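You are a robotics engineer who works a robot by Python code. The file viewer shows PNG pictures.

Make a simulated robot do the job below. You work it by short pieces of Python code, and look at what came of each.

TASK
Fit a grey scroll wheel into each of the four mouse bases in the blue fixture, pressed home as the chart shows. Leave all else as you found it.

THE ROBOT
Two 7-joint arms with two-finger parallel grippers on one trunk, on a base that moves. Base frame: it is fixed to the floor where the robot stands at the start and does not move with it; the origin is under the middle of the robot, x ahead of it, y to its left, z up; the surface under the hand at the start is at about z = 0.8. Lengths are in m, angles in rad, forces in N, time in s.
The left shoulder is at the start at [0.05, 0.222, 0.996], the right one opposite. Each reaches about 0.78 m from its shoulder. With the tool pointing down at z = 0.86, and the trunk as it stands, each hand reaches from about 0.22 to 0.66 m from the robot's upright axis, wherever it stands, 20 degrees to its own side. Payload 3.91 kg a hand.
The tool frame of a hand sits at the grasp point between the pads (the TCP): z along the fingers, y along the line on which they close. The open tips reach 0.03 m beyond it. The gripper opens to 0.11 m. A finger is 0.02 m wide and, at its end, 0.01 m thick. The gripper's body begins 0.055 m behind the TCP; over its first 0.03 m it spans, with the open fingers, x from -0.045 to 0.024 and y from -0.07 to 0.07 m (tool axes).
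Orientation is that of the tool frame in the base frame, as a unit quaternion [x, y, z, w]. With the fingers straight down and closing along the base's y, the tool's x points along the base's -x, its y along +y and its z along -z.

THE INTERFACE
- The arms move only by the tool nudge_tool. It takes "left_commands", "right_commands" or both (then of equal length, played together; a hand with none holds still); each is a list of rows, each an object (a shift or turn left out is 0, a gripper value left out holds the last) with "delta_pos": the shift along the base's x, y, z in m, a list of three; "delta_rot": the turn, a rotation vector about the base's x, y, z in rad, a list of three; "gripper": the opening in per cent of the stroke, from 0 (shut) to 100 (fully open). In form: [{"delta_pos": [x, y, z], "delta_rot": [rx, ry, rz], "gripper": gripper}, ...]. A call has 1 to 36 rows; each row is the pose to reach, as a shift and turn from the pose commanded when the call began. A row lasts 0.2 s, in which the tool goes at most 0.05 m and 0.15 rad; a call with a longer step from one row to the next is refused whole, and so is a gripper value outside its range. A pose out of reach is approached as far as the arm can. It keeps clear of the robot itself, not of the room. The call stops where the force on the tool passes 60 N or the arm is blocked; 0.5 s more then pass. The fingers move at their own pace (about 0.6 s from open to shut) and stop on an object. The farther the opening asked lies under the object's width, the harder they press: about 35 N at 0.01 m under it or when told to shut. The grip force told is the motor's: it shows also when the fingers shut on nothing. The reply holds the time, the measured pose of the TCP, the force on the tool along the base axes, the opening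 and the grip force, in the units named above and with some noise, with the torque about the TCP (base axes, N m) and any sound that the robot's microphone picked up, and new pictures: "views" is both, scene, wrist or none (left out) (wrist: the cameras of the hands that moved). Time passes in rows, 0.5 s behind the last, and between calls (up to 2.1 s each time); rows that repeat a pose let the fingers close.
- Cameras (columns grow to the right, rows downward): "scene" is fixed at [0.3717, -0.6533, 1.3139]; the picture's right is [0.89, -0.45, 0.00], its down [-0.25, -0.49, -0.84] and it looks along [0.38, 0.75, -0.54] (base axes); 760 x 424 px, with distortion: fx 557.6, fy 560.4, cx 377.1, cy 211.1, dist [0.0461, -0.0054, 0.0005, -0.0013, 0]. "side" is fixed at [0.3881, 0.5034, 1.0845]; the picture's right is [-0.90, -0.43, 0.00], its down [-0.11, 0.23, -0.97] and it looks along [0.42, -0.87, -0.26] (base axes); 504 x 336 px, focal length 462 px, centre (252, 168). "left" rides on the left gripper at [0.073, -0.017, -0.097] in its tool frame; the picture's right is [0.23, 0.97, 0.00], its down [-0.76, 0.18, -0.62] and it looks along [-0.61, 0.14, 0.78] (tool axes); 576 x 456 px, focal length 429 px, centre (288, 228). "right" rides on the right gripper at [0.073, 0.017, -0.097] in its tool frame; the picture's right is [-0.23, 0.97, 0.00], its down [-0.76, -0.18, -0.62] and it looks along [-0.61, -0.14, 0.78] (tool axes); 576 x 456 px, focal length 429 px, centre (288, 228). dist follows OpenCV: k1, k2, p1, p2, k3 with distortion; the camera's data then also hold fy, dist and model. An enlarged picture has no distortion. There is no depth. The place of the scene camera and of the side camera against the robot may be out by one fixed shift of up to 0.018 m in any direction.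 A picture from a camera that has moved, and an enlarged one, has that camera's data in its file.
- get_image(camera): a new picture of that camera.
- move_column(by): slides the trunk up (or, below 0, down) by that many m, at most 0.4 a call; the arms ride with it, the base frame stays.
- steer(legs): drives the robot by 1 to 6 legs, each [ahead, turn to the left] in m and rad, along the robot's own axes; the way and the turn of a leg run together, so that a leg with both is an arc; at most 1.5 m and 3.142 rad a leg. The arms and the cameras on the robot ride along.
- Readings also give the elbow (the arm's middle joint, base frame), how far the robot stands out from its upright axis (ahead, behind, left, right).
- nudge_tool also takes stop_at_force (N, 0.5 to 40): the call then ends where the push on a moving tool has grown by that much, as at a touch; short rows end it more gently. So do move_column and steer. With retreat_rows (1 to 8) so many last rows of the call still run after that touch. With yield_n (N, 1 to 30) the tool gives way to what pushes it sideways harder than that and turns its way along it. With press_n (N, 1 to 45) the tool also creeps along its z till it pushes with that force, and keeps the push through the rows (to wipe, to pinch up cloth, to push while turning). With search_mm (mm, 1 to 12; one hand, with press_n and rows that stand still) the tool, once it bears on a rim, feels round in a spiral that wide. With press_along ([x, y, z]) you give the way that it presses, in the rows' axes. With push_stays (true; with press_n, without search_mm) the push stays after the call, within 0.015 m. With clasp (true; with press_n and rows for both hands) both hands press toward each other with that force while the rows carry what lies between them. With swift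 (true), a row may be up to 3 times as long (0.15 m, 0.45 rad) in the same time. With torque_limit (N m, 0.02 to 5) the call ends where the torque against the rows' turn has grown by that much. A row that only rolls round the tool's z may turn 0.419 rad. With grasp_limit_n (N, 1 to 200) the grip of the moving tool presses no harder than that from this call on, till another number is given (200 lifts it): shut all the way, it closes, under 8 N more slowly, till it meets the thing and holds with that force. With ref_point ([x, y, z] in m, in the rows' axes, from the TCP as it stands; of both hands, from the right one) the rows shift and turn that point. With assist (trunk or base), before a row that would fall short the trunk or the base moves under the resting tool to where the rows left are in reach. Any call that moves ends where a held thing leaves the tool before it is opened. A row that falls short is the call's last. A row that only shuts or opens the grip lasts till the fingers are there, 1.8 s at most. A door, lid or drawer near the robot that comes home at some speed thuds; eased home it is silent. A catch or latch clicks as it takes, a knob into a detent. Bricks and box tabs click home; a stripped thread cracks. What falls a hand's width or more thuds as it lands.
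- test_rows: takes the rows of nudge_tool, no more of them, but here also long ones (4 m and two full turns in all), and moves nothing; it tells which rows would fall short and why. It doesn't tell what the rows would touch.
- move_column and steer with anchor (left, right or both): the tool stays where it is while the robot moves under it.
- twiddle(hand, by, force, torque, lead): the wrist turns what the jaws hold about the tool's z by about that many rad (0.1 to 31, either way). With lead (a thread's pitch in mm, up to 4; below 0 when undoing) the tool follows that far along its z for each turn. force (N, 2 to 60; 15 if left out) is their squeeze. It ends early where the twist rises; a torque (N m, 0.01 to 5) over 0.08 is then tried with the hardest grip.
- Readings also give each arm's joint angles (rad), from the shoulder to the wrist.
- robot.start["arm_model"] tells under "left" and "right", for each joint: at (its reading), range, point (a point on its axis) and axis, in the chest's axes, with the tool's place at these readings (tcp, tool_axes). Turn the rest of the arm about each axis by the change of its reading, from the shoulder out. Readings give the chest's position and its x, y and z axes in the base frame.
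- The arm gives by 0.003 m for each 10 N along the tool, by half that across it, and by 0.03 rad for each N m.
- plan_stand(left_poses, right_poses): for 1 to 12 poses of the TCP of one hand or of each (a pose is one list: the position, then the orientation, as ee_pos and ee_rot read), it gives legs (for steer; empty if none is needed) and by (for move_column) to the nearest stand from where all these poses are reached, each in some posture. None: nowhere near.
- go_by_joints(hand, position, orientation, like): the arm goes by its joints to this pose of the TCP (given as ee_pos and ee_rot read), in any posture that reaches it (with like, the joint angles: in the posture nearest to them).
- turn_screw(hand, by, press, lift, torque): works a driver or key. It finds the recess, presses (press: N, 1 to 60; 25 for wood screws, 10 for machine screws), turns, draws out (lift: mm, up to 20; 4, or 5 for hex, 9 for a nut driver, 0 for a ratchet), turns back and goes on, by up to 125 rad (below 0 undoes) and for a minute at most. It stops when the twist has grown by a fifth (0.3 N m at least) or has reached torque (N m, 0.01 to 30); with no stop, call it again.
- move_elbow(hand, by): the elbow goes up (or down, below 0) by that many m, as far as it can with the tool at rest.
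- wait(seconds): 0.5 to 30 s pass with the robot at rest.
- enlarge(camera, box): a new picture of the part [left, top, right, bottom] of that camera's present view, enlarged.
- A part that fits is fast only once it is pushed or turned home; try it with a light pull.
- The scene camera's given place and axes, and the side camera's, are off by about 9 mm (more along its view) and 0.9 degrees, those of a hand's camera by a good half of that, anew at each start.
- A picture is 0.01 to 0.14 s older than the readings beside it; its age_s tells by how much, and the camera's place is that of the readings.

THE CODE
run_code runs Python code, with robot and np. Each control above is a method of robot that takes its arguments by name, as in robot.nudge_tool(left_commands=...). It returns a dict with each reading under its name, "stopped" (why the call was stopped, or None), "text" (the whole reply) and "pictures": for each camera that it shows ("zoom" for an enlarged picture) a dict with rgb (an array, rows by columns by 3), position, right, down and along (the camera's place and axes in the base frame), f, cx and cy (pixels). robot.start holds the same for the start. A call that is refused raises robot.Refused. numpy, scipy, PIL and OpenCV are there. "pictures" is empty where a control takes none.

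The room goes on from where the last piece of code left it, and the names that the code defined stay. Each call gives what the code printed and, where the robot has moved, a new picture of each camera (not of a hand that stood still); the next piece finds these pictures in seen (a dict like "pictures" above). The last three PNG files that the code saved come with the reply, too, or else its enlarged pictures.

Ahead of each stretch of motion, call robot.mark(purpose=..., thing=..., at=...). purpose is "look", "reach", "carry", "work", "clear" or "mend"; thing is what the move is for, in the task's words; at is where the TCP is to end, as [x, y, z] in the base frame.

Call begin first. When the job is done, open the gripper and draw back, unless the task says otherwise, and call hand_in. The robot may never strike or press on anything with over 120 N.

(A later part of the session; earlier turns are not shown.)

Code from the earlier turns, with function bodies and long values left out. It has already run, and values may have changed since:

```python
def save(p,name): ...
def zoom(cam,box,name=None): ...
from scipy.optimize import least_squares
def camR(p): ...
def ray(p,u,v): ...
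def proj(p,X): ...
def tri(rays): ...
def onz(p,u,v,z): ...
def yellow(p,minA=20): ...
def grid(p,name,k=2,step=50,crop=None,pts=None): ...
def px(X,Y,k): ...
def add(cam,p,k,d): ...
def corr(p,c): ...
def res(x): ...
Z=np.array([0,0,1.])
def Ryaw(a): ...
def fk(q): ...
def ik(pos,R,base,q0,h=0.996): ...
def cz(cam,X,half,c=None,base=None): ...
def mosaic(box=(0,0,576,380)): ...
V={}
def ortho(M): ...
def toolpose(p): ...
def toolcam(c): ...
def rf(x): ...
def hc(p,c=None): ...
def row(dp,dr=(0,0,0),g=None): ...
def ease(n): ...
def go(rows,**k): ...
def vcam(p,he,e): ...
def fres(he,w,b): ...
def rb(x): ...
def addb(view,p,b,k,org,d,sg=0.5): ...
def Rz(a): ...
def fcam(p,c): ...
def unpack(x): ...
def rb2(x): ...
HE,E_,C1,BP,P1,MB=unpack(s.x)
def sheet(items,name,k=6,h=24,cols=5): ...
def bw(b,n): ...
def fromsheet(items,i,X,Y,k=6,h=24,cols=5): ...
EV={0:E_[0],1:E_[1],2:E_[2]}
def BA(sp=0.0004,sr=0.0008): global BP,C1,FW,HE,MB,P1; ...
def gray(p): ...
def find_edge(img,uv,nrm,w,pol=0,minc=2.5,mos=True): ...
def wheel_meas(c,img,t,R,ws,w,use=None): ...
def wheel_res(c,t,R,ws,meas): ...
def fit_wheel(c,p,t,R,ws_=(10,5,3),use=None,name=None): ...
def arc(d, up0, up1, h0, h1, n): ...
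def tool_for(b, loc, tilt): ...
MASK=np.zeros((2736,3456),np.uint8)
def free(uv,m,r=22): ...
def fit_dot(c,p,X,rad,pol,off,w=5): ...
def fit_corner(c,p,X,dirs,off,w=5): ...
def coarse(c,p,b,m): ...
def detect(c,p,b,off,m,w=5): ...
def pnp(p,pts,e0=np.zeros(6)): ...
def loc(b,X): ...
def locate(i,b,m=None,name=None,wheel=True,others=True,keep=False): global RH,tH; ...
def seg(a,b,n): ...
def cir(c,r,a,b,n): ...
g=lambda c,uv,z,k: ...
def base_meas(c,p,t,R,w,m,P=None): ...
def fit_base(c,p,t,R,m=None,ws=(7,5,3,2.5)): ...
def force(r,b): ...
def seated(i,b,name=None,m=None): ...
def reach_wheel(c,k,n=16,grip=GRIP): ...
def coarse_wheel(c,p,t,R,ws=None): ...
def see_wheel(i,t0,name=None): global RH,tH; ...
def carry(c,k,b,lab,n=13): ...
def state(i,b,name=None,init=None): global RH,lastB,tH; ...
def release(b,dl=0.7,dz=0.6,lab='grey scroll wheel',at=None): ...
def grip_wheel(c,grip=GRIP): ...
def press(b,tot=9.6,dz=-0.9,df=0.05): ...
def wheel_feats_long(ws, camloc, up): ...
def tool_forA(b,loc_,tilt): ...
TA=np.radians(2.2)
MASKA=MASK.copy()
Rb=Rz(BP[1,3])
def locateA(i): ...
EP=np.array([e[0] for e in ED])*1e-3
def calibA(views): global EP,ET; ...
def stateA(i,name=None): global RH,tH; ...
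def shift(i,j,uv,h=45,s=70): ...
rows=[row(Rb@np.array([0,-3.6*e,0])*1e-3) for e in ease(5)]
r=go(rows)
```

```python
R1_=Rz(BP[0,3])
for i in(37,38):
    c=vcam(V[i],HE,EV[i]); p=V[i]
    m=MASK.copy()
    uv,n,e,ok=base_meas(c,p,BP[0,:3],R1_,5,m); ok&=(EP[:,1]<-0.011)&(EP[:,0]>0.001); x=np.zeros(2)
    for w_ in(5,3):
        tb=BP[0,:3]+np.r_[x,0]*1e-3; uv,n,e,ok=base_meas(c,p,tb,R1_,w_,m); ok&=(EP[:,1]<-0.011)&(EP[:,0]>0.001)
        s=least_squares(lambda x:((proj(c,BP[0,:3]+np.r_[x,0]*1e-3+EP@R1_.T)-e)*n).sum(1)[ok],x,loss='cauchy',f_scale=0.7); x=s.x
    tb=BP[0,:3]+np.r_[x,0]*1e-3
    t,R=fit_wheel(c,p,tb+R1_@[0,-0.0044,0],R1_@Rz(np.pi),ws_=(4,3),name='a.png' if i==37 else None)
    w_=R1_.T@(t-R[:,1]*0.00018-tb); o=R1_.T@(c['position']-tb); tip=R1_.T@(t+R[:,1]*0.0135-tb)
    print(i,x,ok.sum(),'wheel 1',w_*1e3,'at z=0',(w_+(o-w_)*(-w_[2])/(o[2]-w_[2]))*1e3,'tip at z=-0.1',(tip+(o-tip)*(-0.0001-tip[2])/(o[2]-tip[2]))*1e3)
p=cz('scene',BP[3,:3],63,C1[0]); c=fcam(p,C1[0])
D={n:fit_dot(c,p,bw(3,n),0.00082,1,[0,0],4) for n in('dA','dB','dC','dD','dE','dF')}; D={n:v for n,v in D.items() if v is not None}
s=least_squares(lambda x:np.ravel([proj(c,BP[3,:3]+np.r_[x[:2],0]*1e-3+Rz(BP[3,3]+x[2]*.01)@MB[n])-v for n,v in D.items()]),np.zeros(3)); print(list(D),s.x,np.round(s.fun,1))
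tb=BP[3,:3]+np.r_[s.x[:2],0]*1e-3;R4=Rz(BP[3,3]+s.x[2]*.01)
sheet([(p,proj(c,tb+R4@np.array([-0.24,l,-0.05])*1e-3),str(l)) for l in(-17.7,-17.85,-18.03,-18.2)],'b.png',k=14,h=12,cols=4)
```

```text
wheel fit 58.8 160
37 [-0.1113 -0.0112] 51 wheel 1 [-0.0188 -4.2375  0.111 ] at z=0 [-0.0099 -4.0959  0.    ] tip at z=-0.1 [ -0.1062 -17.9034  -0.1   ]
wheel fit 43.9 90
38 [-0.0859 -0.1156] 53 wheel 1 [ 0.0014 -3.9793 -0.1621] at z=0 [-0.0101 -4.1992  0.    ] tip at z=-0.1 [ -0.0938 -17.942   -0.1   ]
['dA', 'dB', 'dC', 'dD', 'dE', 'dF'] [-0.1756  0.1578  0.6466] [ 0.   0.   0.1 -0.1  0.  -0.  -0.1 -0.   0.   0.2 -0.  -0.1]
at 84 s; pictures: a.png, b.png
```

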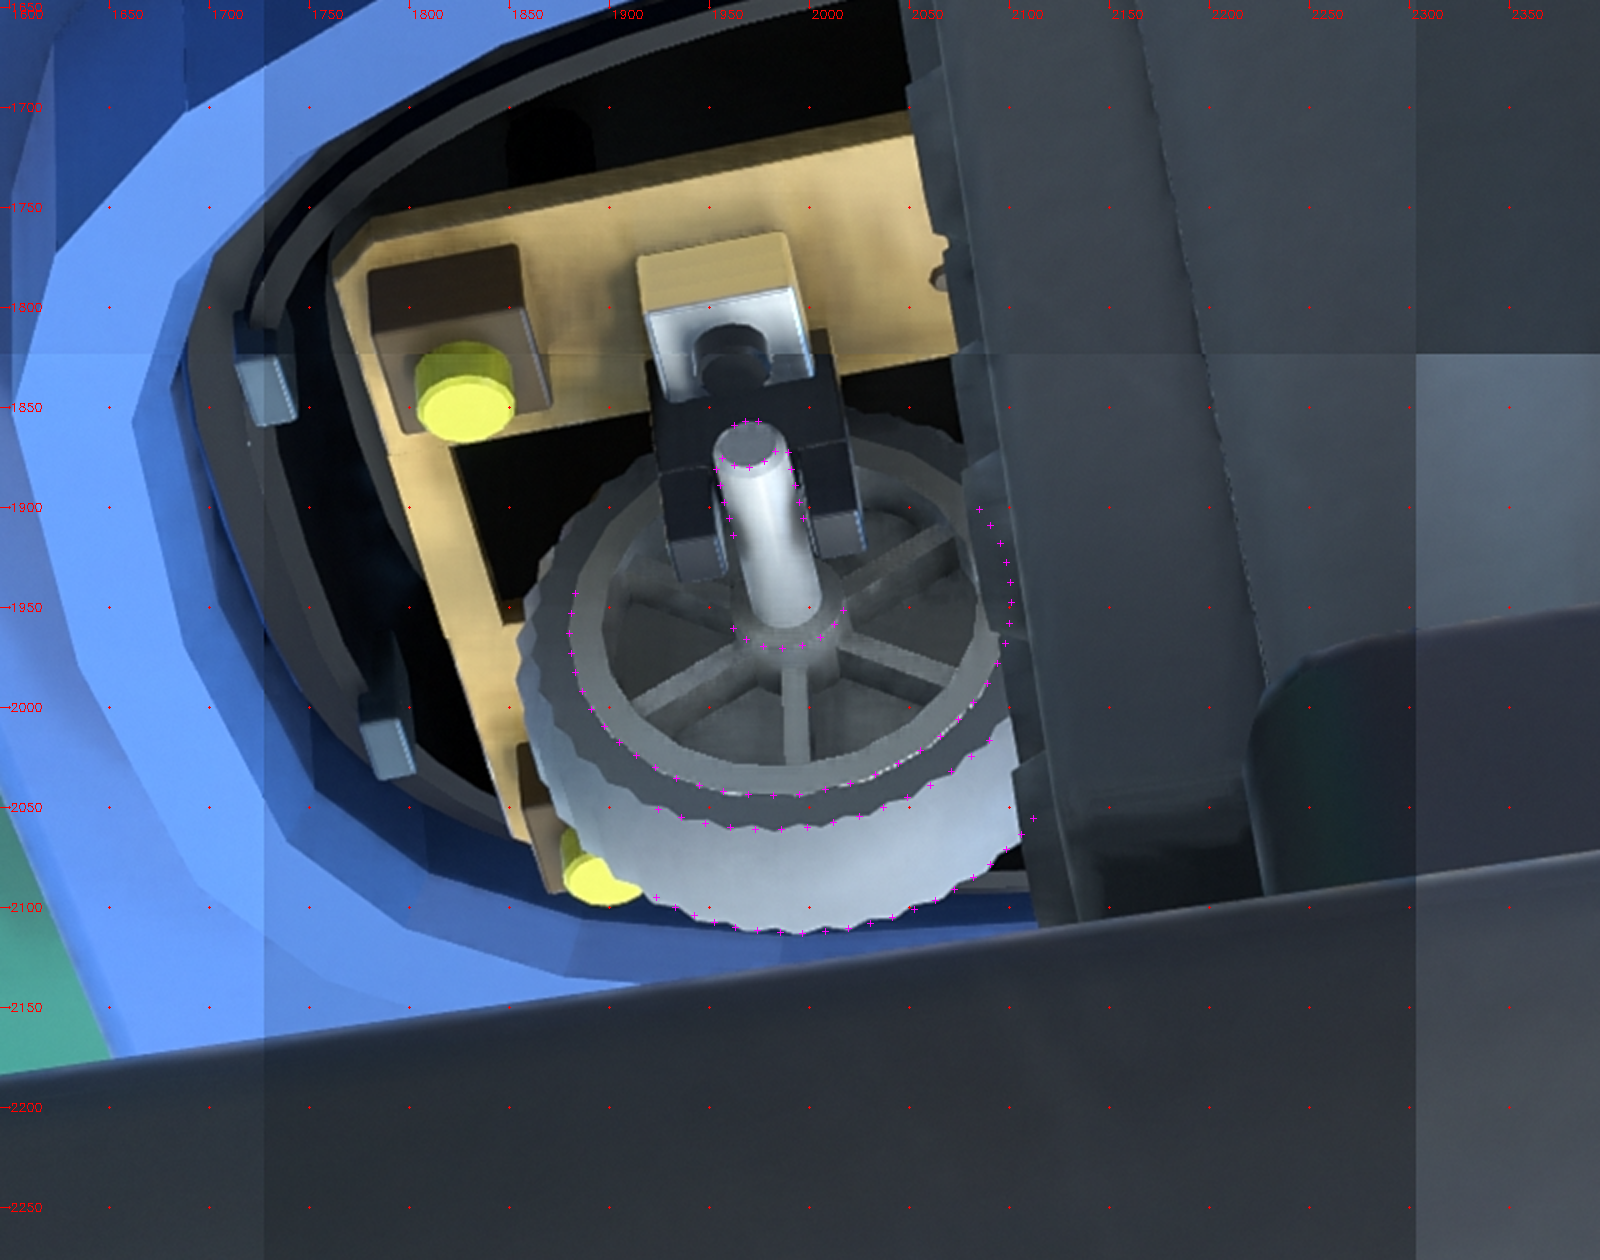

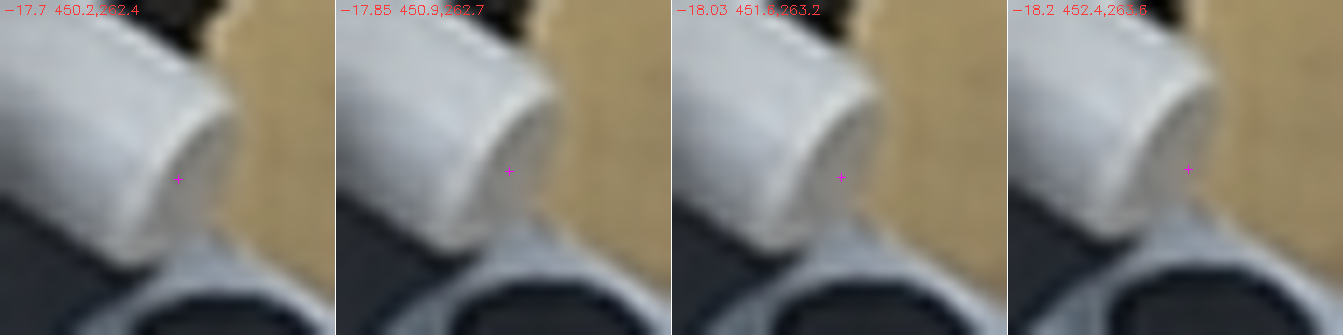

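```python
robot.mark(purpose='work',thing='grey scroll wheel in base 2, pressed fully home',at=[float(a) for a in tool_forA(1,[0,-0.0043,0],TA)[0]])
r=go([row(Rb@np.array([0,8.7*e,-0.7*e])*1e-3) for e in (.1,.3,.55,.75,.88,.95,.98,1)]); force(r,1)
V[46]=mosaic(); c46,w=stateA(46,'a.png')
```

```text
clock: 85.8
right_ee_pos: [0.5979, -0.1021, 0.8577]
right_ee_rot: [0.818, -0.575, -0.003, 0.02]
right_ft_force: [6.5, -16.1, 9.5]
right_wrist_torque: [-0.39, -0.11, 0.06]
right_gripper_width: 0.0218
right_gripper_force: 35.3
right_joint angles: [2.037, 1.035, -1.943, 2.066, -1.332, 1.529, 2.498]
right_elbow: [0.5006, -0.36, 1.0663]
right joints allow a turn about the tool's z of: [0.524, -5.411]
chest position: [0.1714, 0.0243, 0.9965]
force f,l,z [  0.54 -17.35   9.5 ]
['dA', 'dB', 'dG'] [[-0.1, 0.2], [0.2, -0.4], [-0.1, 0.1]] corr [-0.92  1.27 -0.8   0.11 -0.04 -0.12]
base fit n 219 median px 0.07 out 4
wheel fit 60.7 181
base shift [-0.08  0.28 -0.59] rot deg [-1.47  0.23  0.33]
WHEEL in base [-0.1  -4.18 -0.08] axle [0.0165 0.9999 0.0047] in tool [ 1.02 -0.02 27.49] [ 1.      0.0016 -0.0045]
at 86 s; pictures: scene, side, a.png
```

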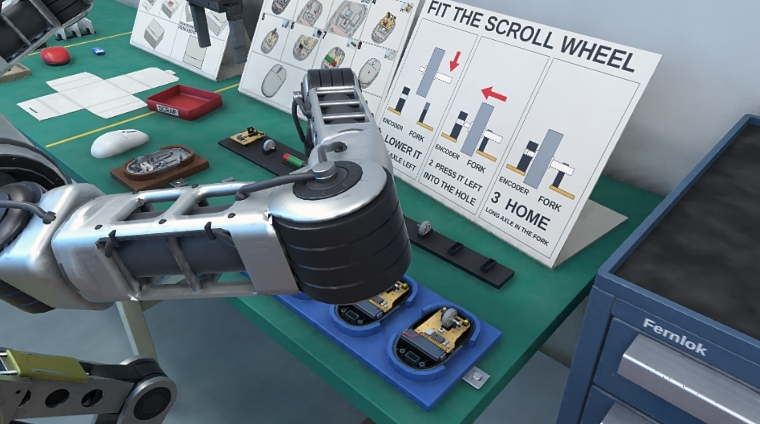

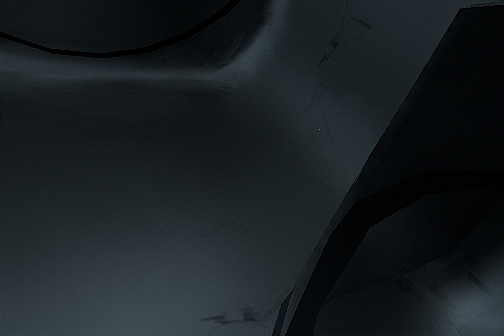

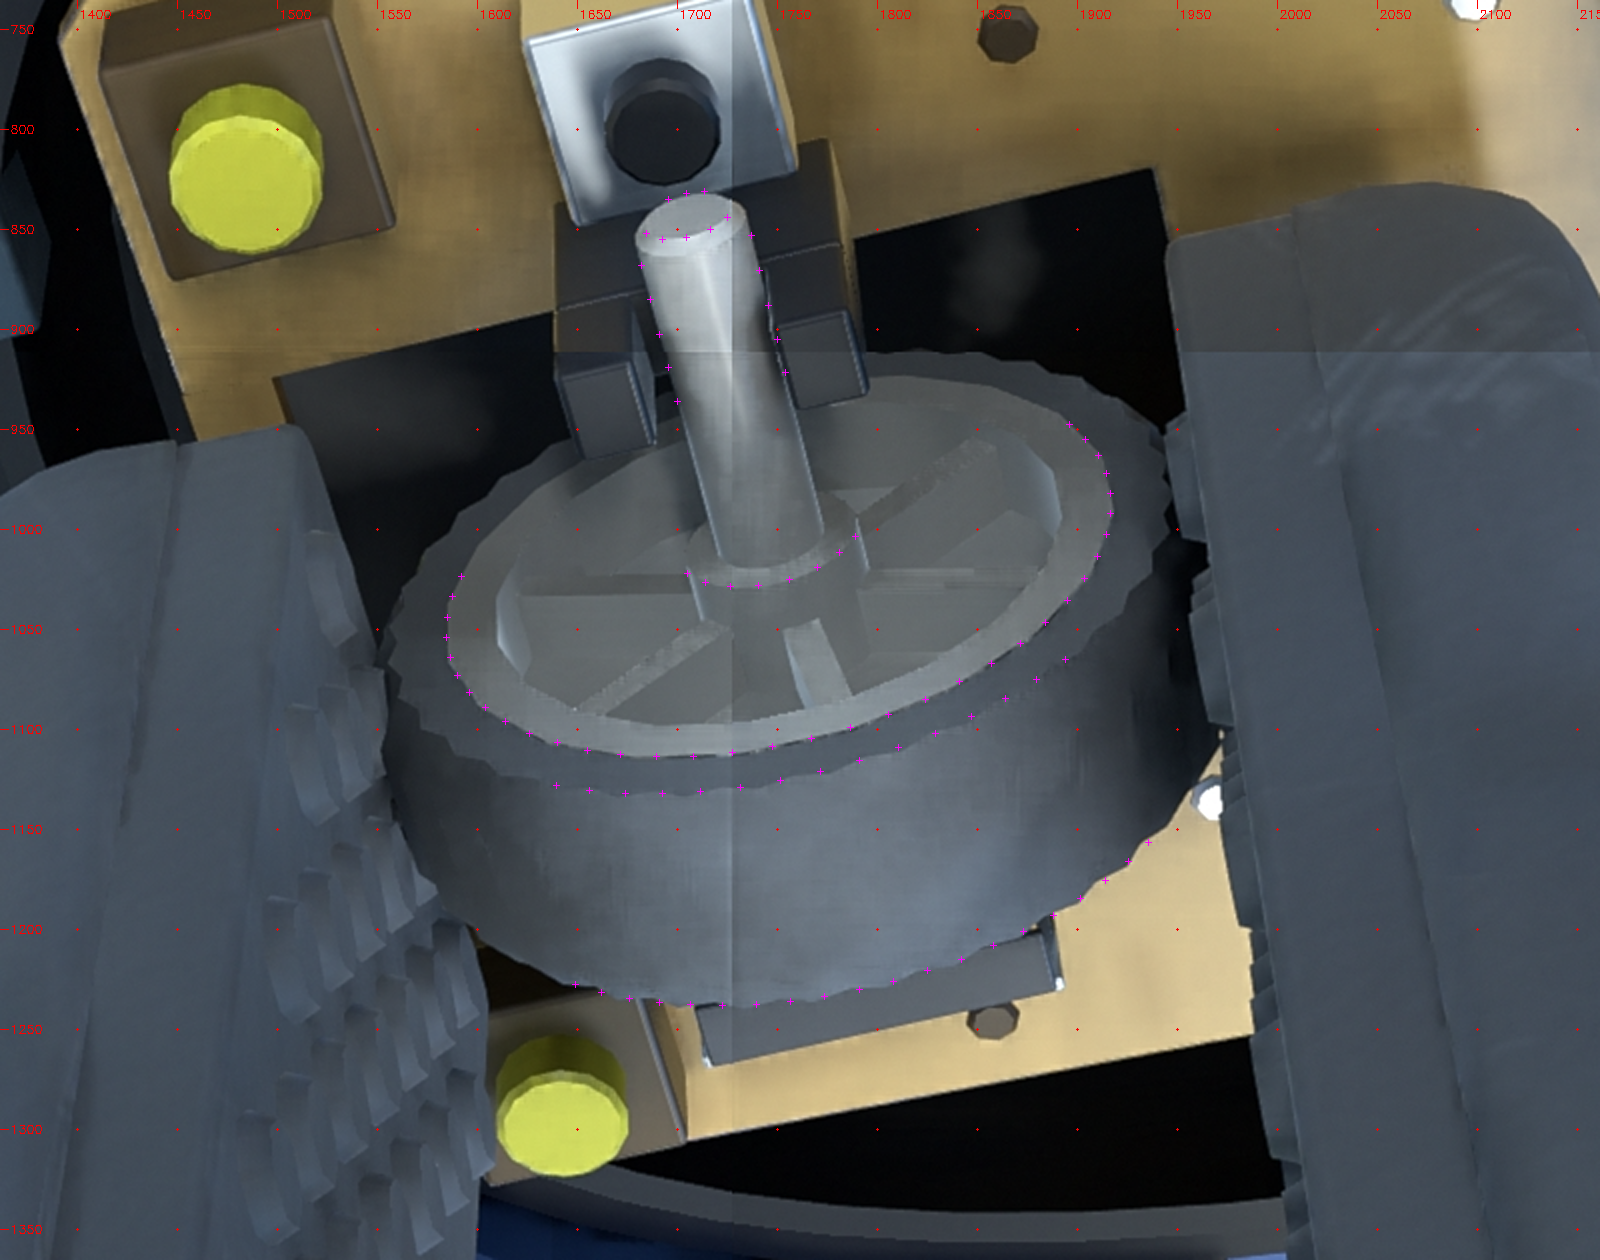

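```python
robot.mark(purpose='clear',thing='grey scroll wheel in base 2',at=[0.57,-0.113,0.98])
d0=Rb@np.array([0,-7.8,1.3])*1e-3
rows=[row(Rb@np.array([0,-7.8*e,1.3*e*e])*1e-3) for e in ease(6)]+[row(d0+Z*5e-5,g=28),row(d0+Z*1e-4,g=28)]+[row(d0+Z*0.02*e,g=28+4*e) for e in ease(4)]
r=go(rows); force(r,1)
V[47]=mosaic(); MASKA_=MASKA; MASKA=MASK; c47,w=stateA(47,'a.png')
```

```text
clock: 88.7
right_ee_pos: [0.5985, -0.1022, 0.8762]
right_ee_rot: [0.82, -0.572, -0.01, 0.015]
right_ft_force: [0.1, -0.6, 0.3]
right_wrist_torque: [-0.01, -0.01, -0.02]
right_gripper_width: 0.0335
right_gripper_force: 0.2
right_joint angles: [2.063, 1.049, -1.909, 2.053, -1.286, 1.567, 2.47]
right_elbow: [0.498, -0.3691, 1.0676]
right joints allow a turn about the tool's z of: [0.524, -5.411]
chest position: [0.1696, 0.0254, 0.9966]
force f,l,z [-0.11 -0.6   0.3 ]
['dA', 'dB', 'dE', 'dG', 'sFR'] [[0.1, -0.2], [-0.0, 0.0], [-0.1, -0.0], [0.1, 0.1], [-0.1, 0.1]] corr [ 0.35  0.91 -1.58 -0.23  0.15 -6.12]
base fit n 200 median px 0.1 out 6
wheel fit 51.2 180
base shift [-0.01 -0.01  0.05] rot deg [-0.01 -0.05  0.03]
WHEEL in base [-0.08 -4.29  0.15] axle [ 0.0099  0.9999 -0.0047] in tool [ 1.25 -1.5  46.04] [ 1.      0.0052 -0.0025]
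at 89 s; pictures: scene, right, side, a.png
```

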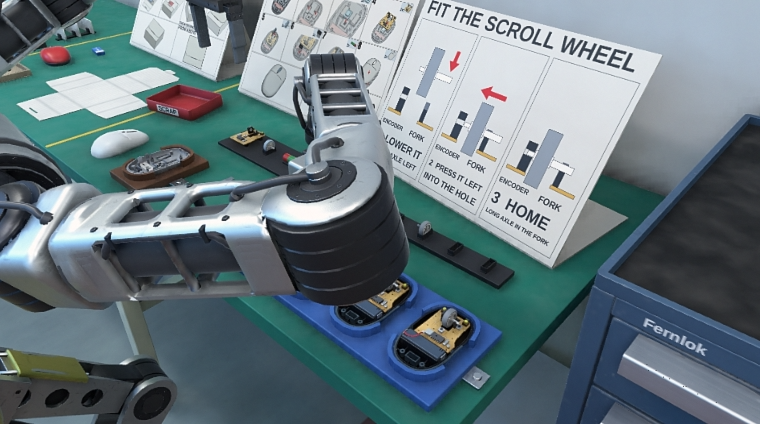

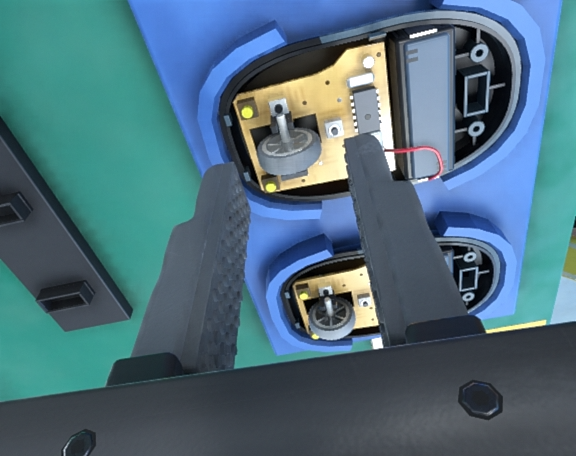

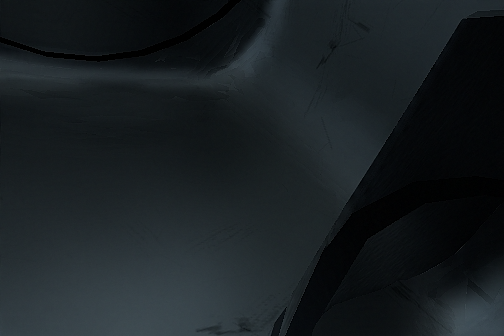

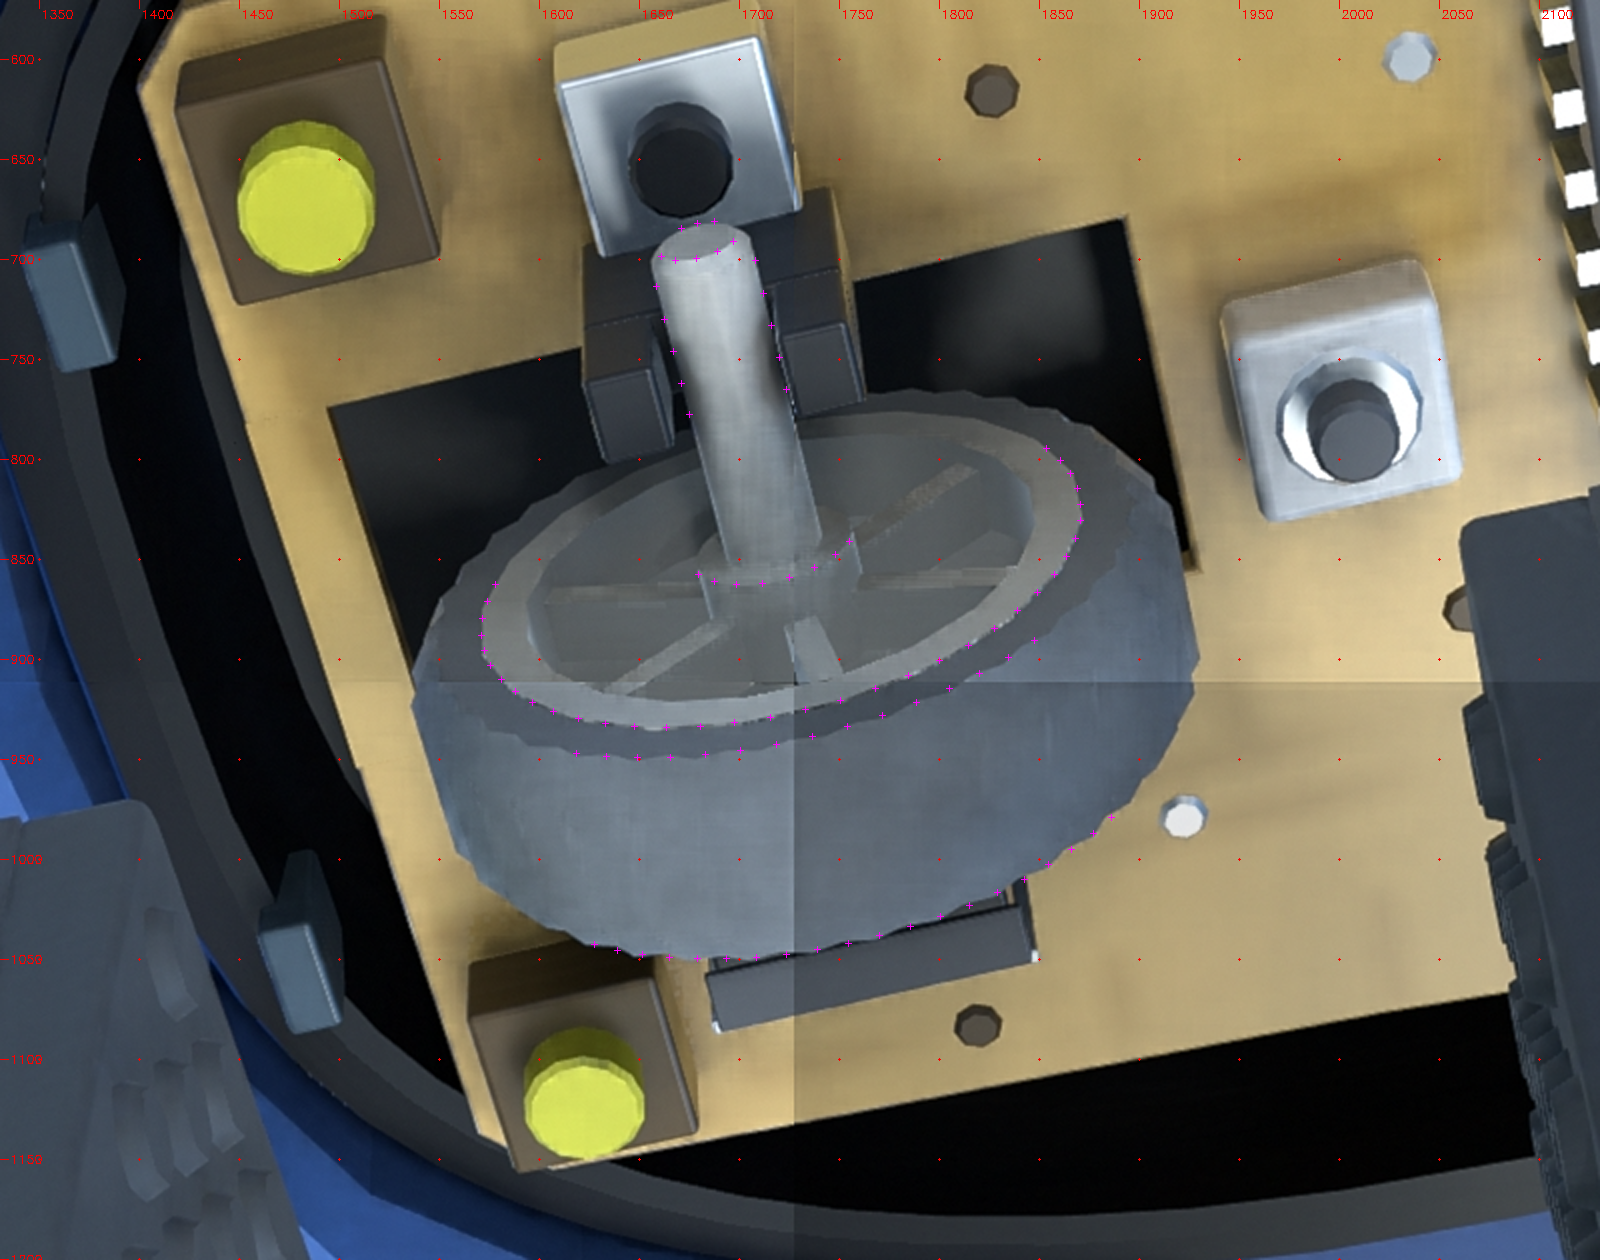

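```python
robot.mark(purpose='clear', thing='grey scroll wheel in the last mouse base', at=[0.57,-0.113,0.98])
d=np.array([-0.029,-0.011,0.104])
rows=[row([d[0]*e*e,d[1]*e*e,d[2]*e],g=32+68*e) for e in ease(8)]
for x in rows: print(x)
r=go(rows)
print(r['text'] if isinstance(r,dict) else r)
```

```text
{'delta_pos': [-4.200886038757683e-05, -1.5934395319425693e-05, 0.003958264309413089], 'delta_rot': [0.0, 0.0, 0.0], 'gripper': 34.58809589461625}
{'delta_pos': [-0.0006219516727950608, -0.00023591270347398852, 0.015230447378299525], 'delta_rot': [0.0, 0.0, 0.0], 'gripper': 41.95836943965738}
{'delta_pos': [-0.0027628281489049627, -0.0010479692978605031, 0.03210046151701533], 'delta_rot': [0.0, 0.0, 0.0], 'gripper': 52.98876329958695}
{'delta_pos': [-0.007249999999999999, -0.002749999999999999, 0.05199999999999999], 'delta_rot': [0.0, 0.0, 0.0], 'gripper': 66.0}
{'delta_pos': [-0.013860647687492563, -0.005257487053876489, 0.07189953848298465], 'delta_rot': [0.0, 0.0, 0.0], 'gripper': 79.01123670041305}
{'delta_pos': [-0.02112804832720494, -0.008014087296526012, 0.08876955262170047], 'delta_rot': [0.0, 0.0, 0.0], 'gripper': 90.04163056034261}
{'delta_pos': [-0.02683451530321489, -0.01017860925294358, 0.1000417356905869], 'delta_rot': [0.0, 0.0, 0.0], 'gripper': 97.41190410538375}
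{'delta_pos': [-0.029, -0.011, 0.104], 'delta_rot': [0.0, 0.0, 0.0], 'gripper': 100.0}
clock: 90.8
right_ee_pos: [0.5689, -0.112, 0.9814]
right_ee_rot: [0.821, -0.571, -0.009, 0.016]
right_ft_force: [-0.3, -0.4, 0.6]
right_wrist_torque: [0.02, 0.0, 0.0]
right_gripper_width: 0.1101
right_gripper_force: 0.0
right_joint angles: [2.272, 1.045, -1.78, 2.012, -1.056, 1.81, 2.499]
right_elbow: [0.4785, -0.3729, 1.0995]
right joints allow a turn about the tool's z of: [0.524, -5.585]
chest position: [0.17, 0.0251, 0.996]
clock: 90.8
left_ee_pos: [0.5776, 0.3512, 0.9984]
left_ee_rot: [-0.147, 0.989, 0.0, -0.001]
left_ft_force: [-0.3, -0.1, 0.2]
left_wrist_torque: [-0.02, -0.01, -0.02]
left_gripper_width: 0.1103
left_gripper_force: 0.0
left_joint angles: [1.813, 0.602, -1.295, 1.388, 1.707, -2.009, 0.845]
left_elbow: [0.3468, 0.4706, 1.0638]
right_ee_pos: [0.5689, -0.112, 0.9814]
right_ee_rot: [0.821, -0.571, -0.009, 0.016]
right_ft_force: [-0.3, -0.4, 0.6]
right_wrist_torque: [0.02, 0.0, 0.0]
right_gripper_width: 0.1101
right_gripper_force: 0.0
right_joint angles: [2.272, 1.045, -1.78, 2.012, -1.056, 1.81, 2.499]
right_elbow: [0.4785, -0.3729, 1.0995]
right joints allow a turn about the tool's z of: [0.524, -5.585]
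trunk travel left (down, up): [-0.238, 0.244]
robot x, y, heading: [0.1759, 0.03, 0.296]
stands out: [0.533, 0.293, 0.445, 0.535]
chest position: [0.17, 0.0251, 0.996]
chest axes: [[0.957, 0.2901, 0.0], [-0.2901, 0.957, 0.0], [0.0, 0.0, 1.0]]
at 91 s; pictures: scene, right, side
```

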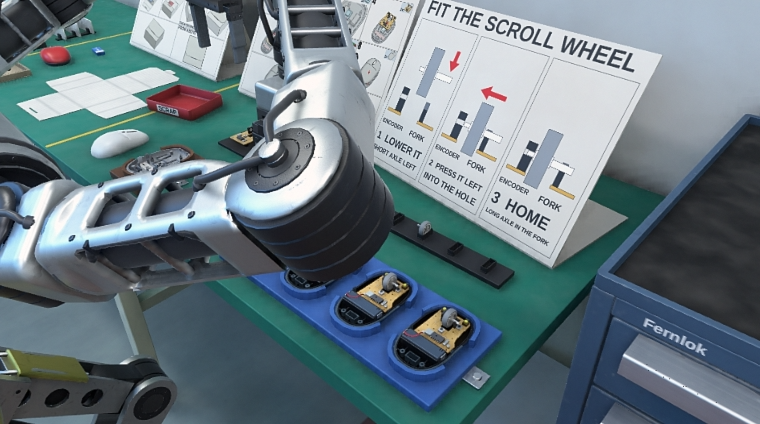

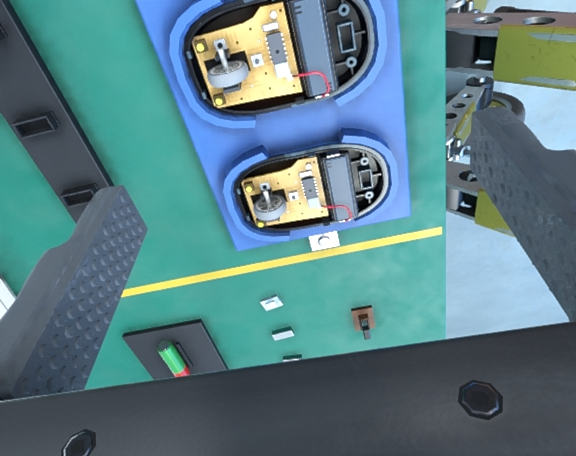

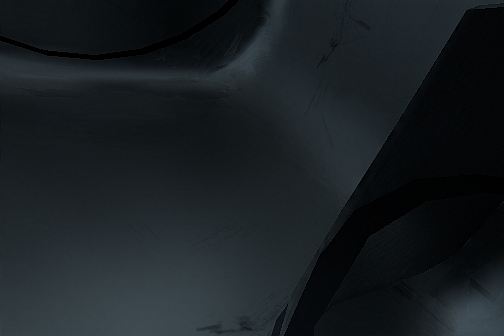

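```python
from PIL import Image
def _z(cam,box):
    return robot.enlarge(camera=cam,box=box)['pictures']['zoom']['rgb']
a=_z('right',[175,15,295,110]); b=_z('right',[220,160,320,240])
h=min(a.shape[0],b.shape[0])
Image.fromarray(np.hstack([a[:h],b[:h]]).astype(np.uint8)).save('final_12.png')
c=_z('scene',[350,255,490,345])
Image.fromarray(np.asarray(c).astype(np.uint8)).save('final_34.png')
e=_z('scene',[370,0,670,300])
Image.fromarray(np.asarray(e).astype(np.uint8)).save('final_chart.png')
```

```text
at 91 s; pictures: final_12.png, final_34.png, final_chart.png
```

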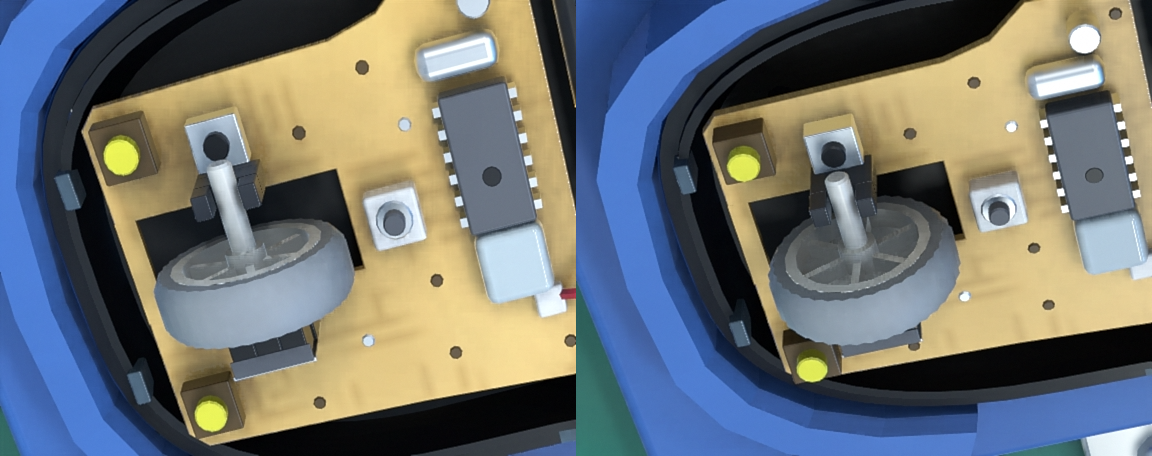

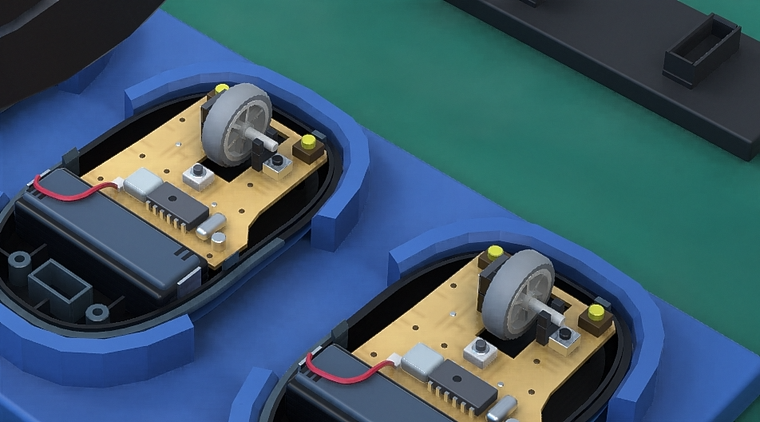

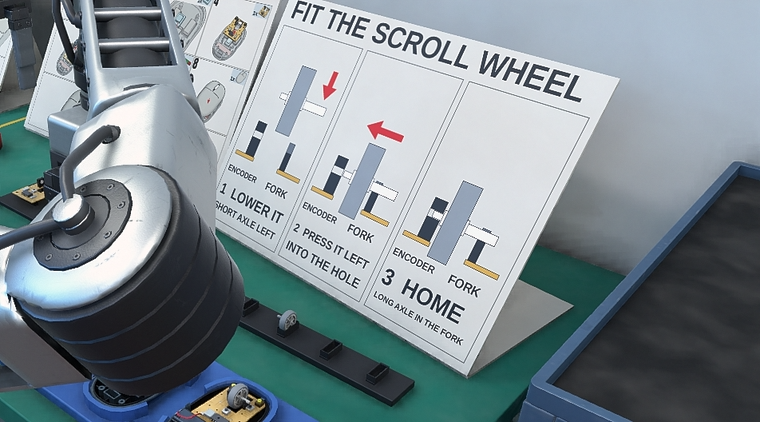

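Request:
hand_in()

```text
Handed in.
```

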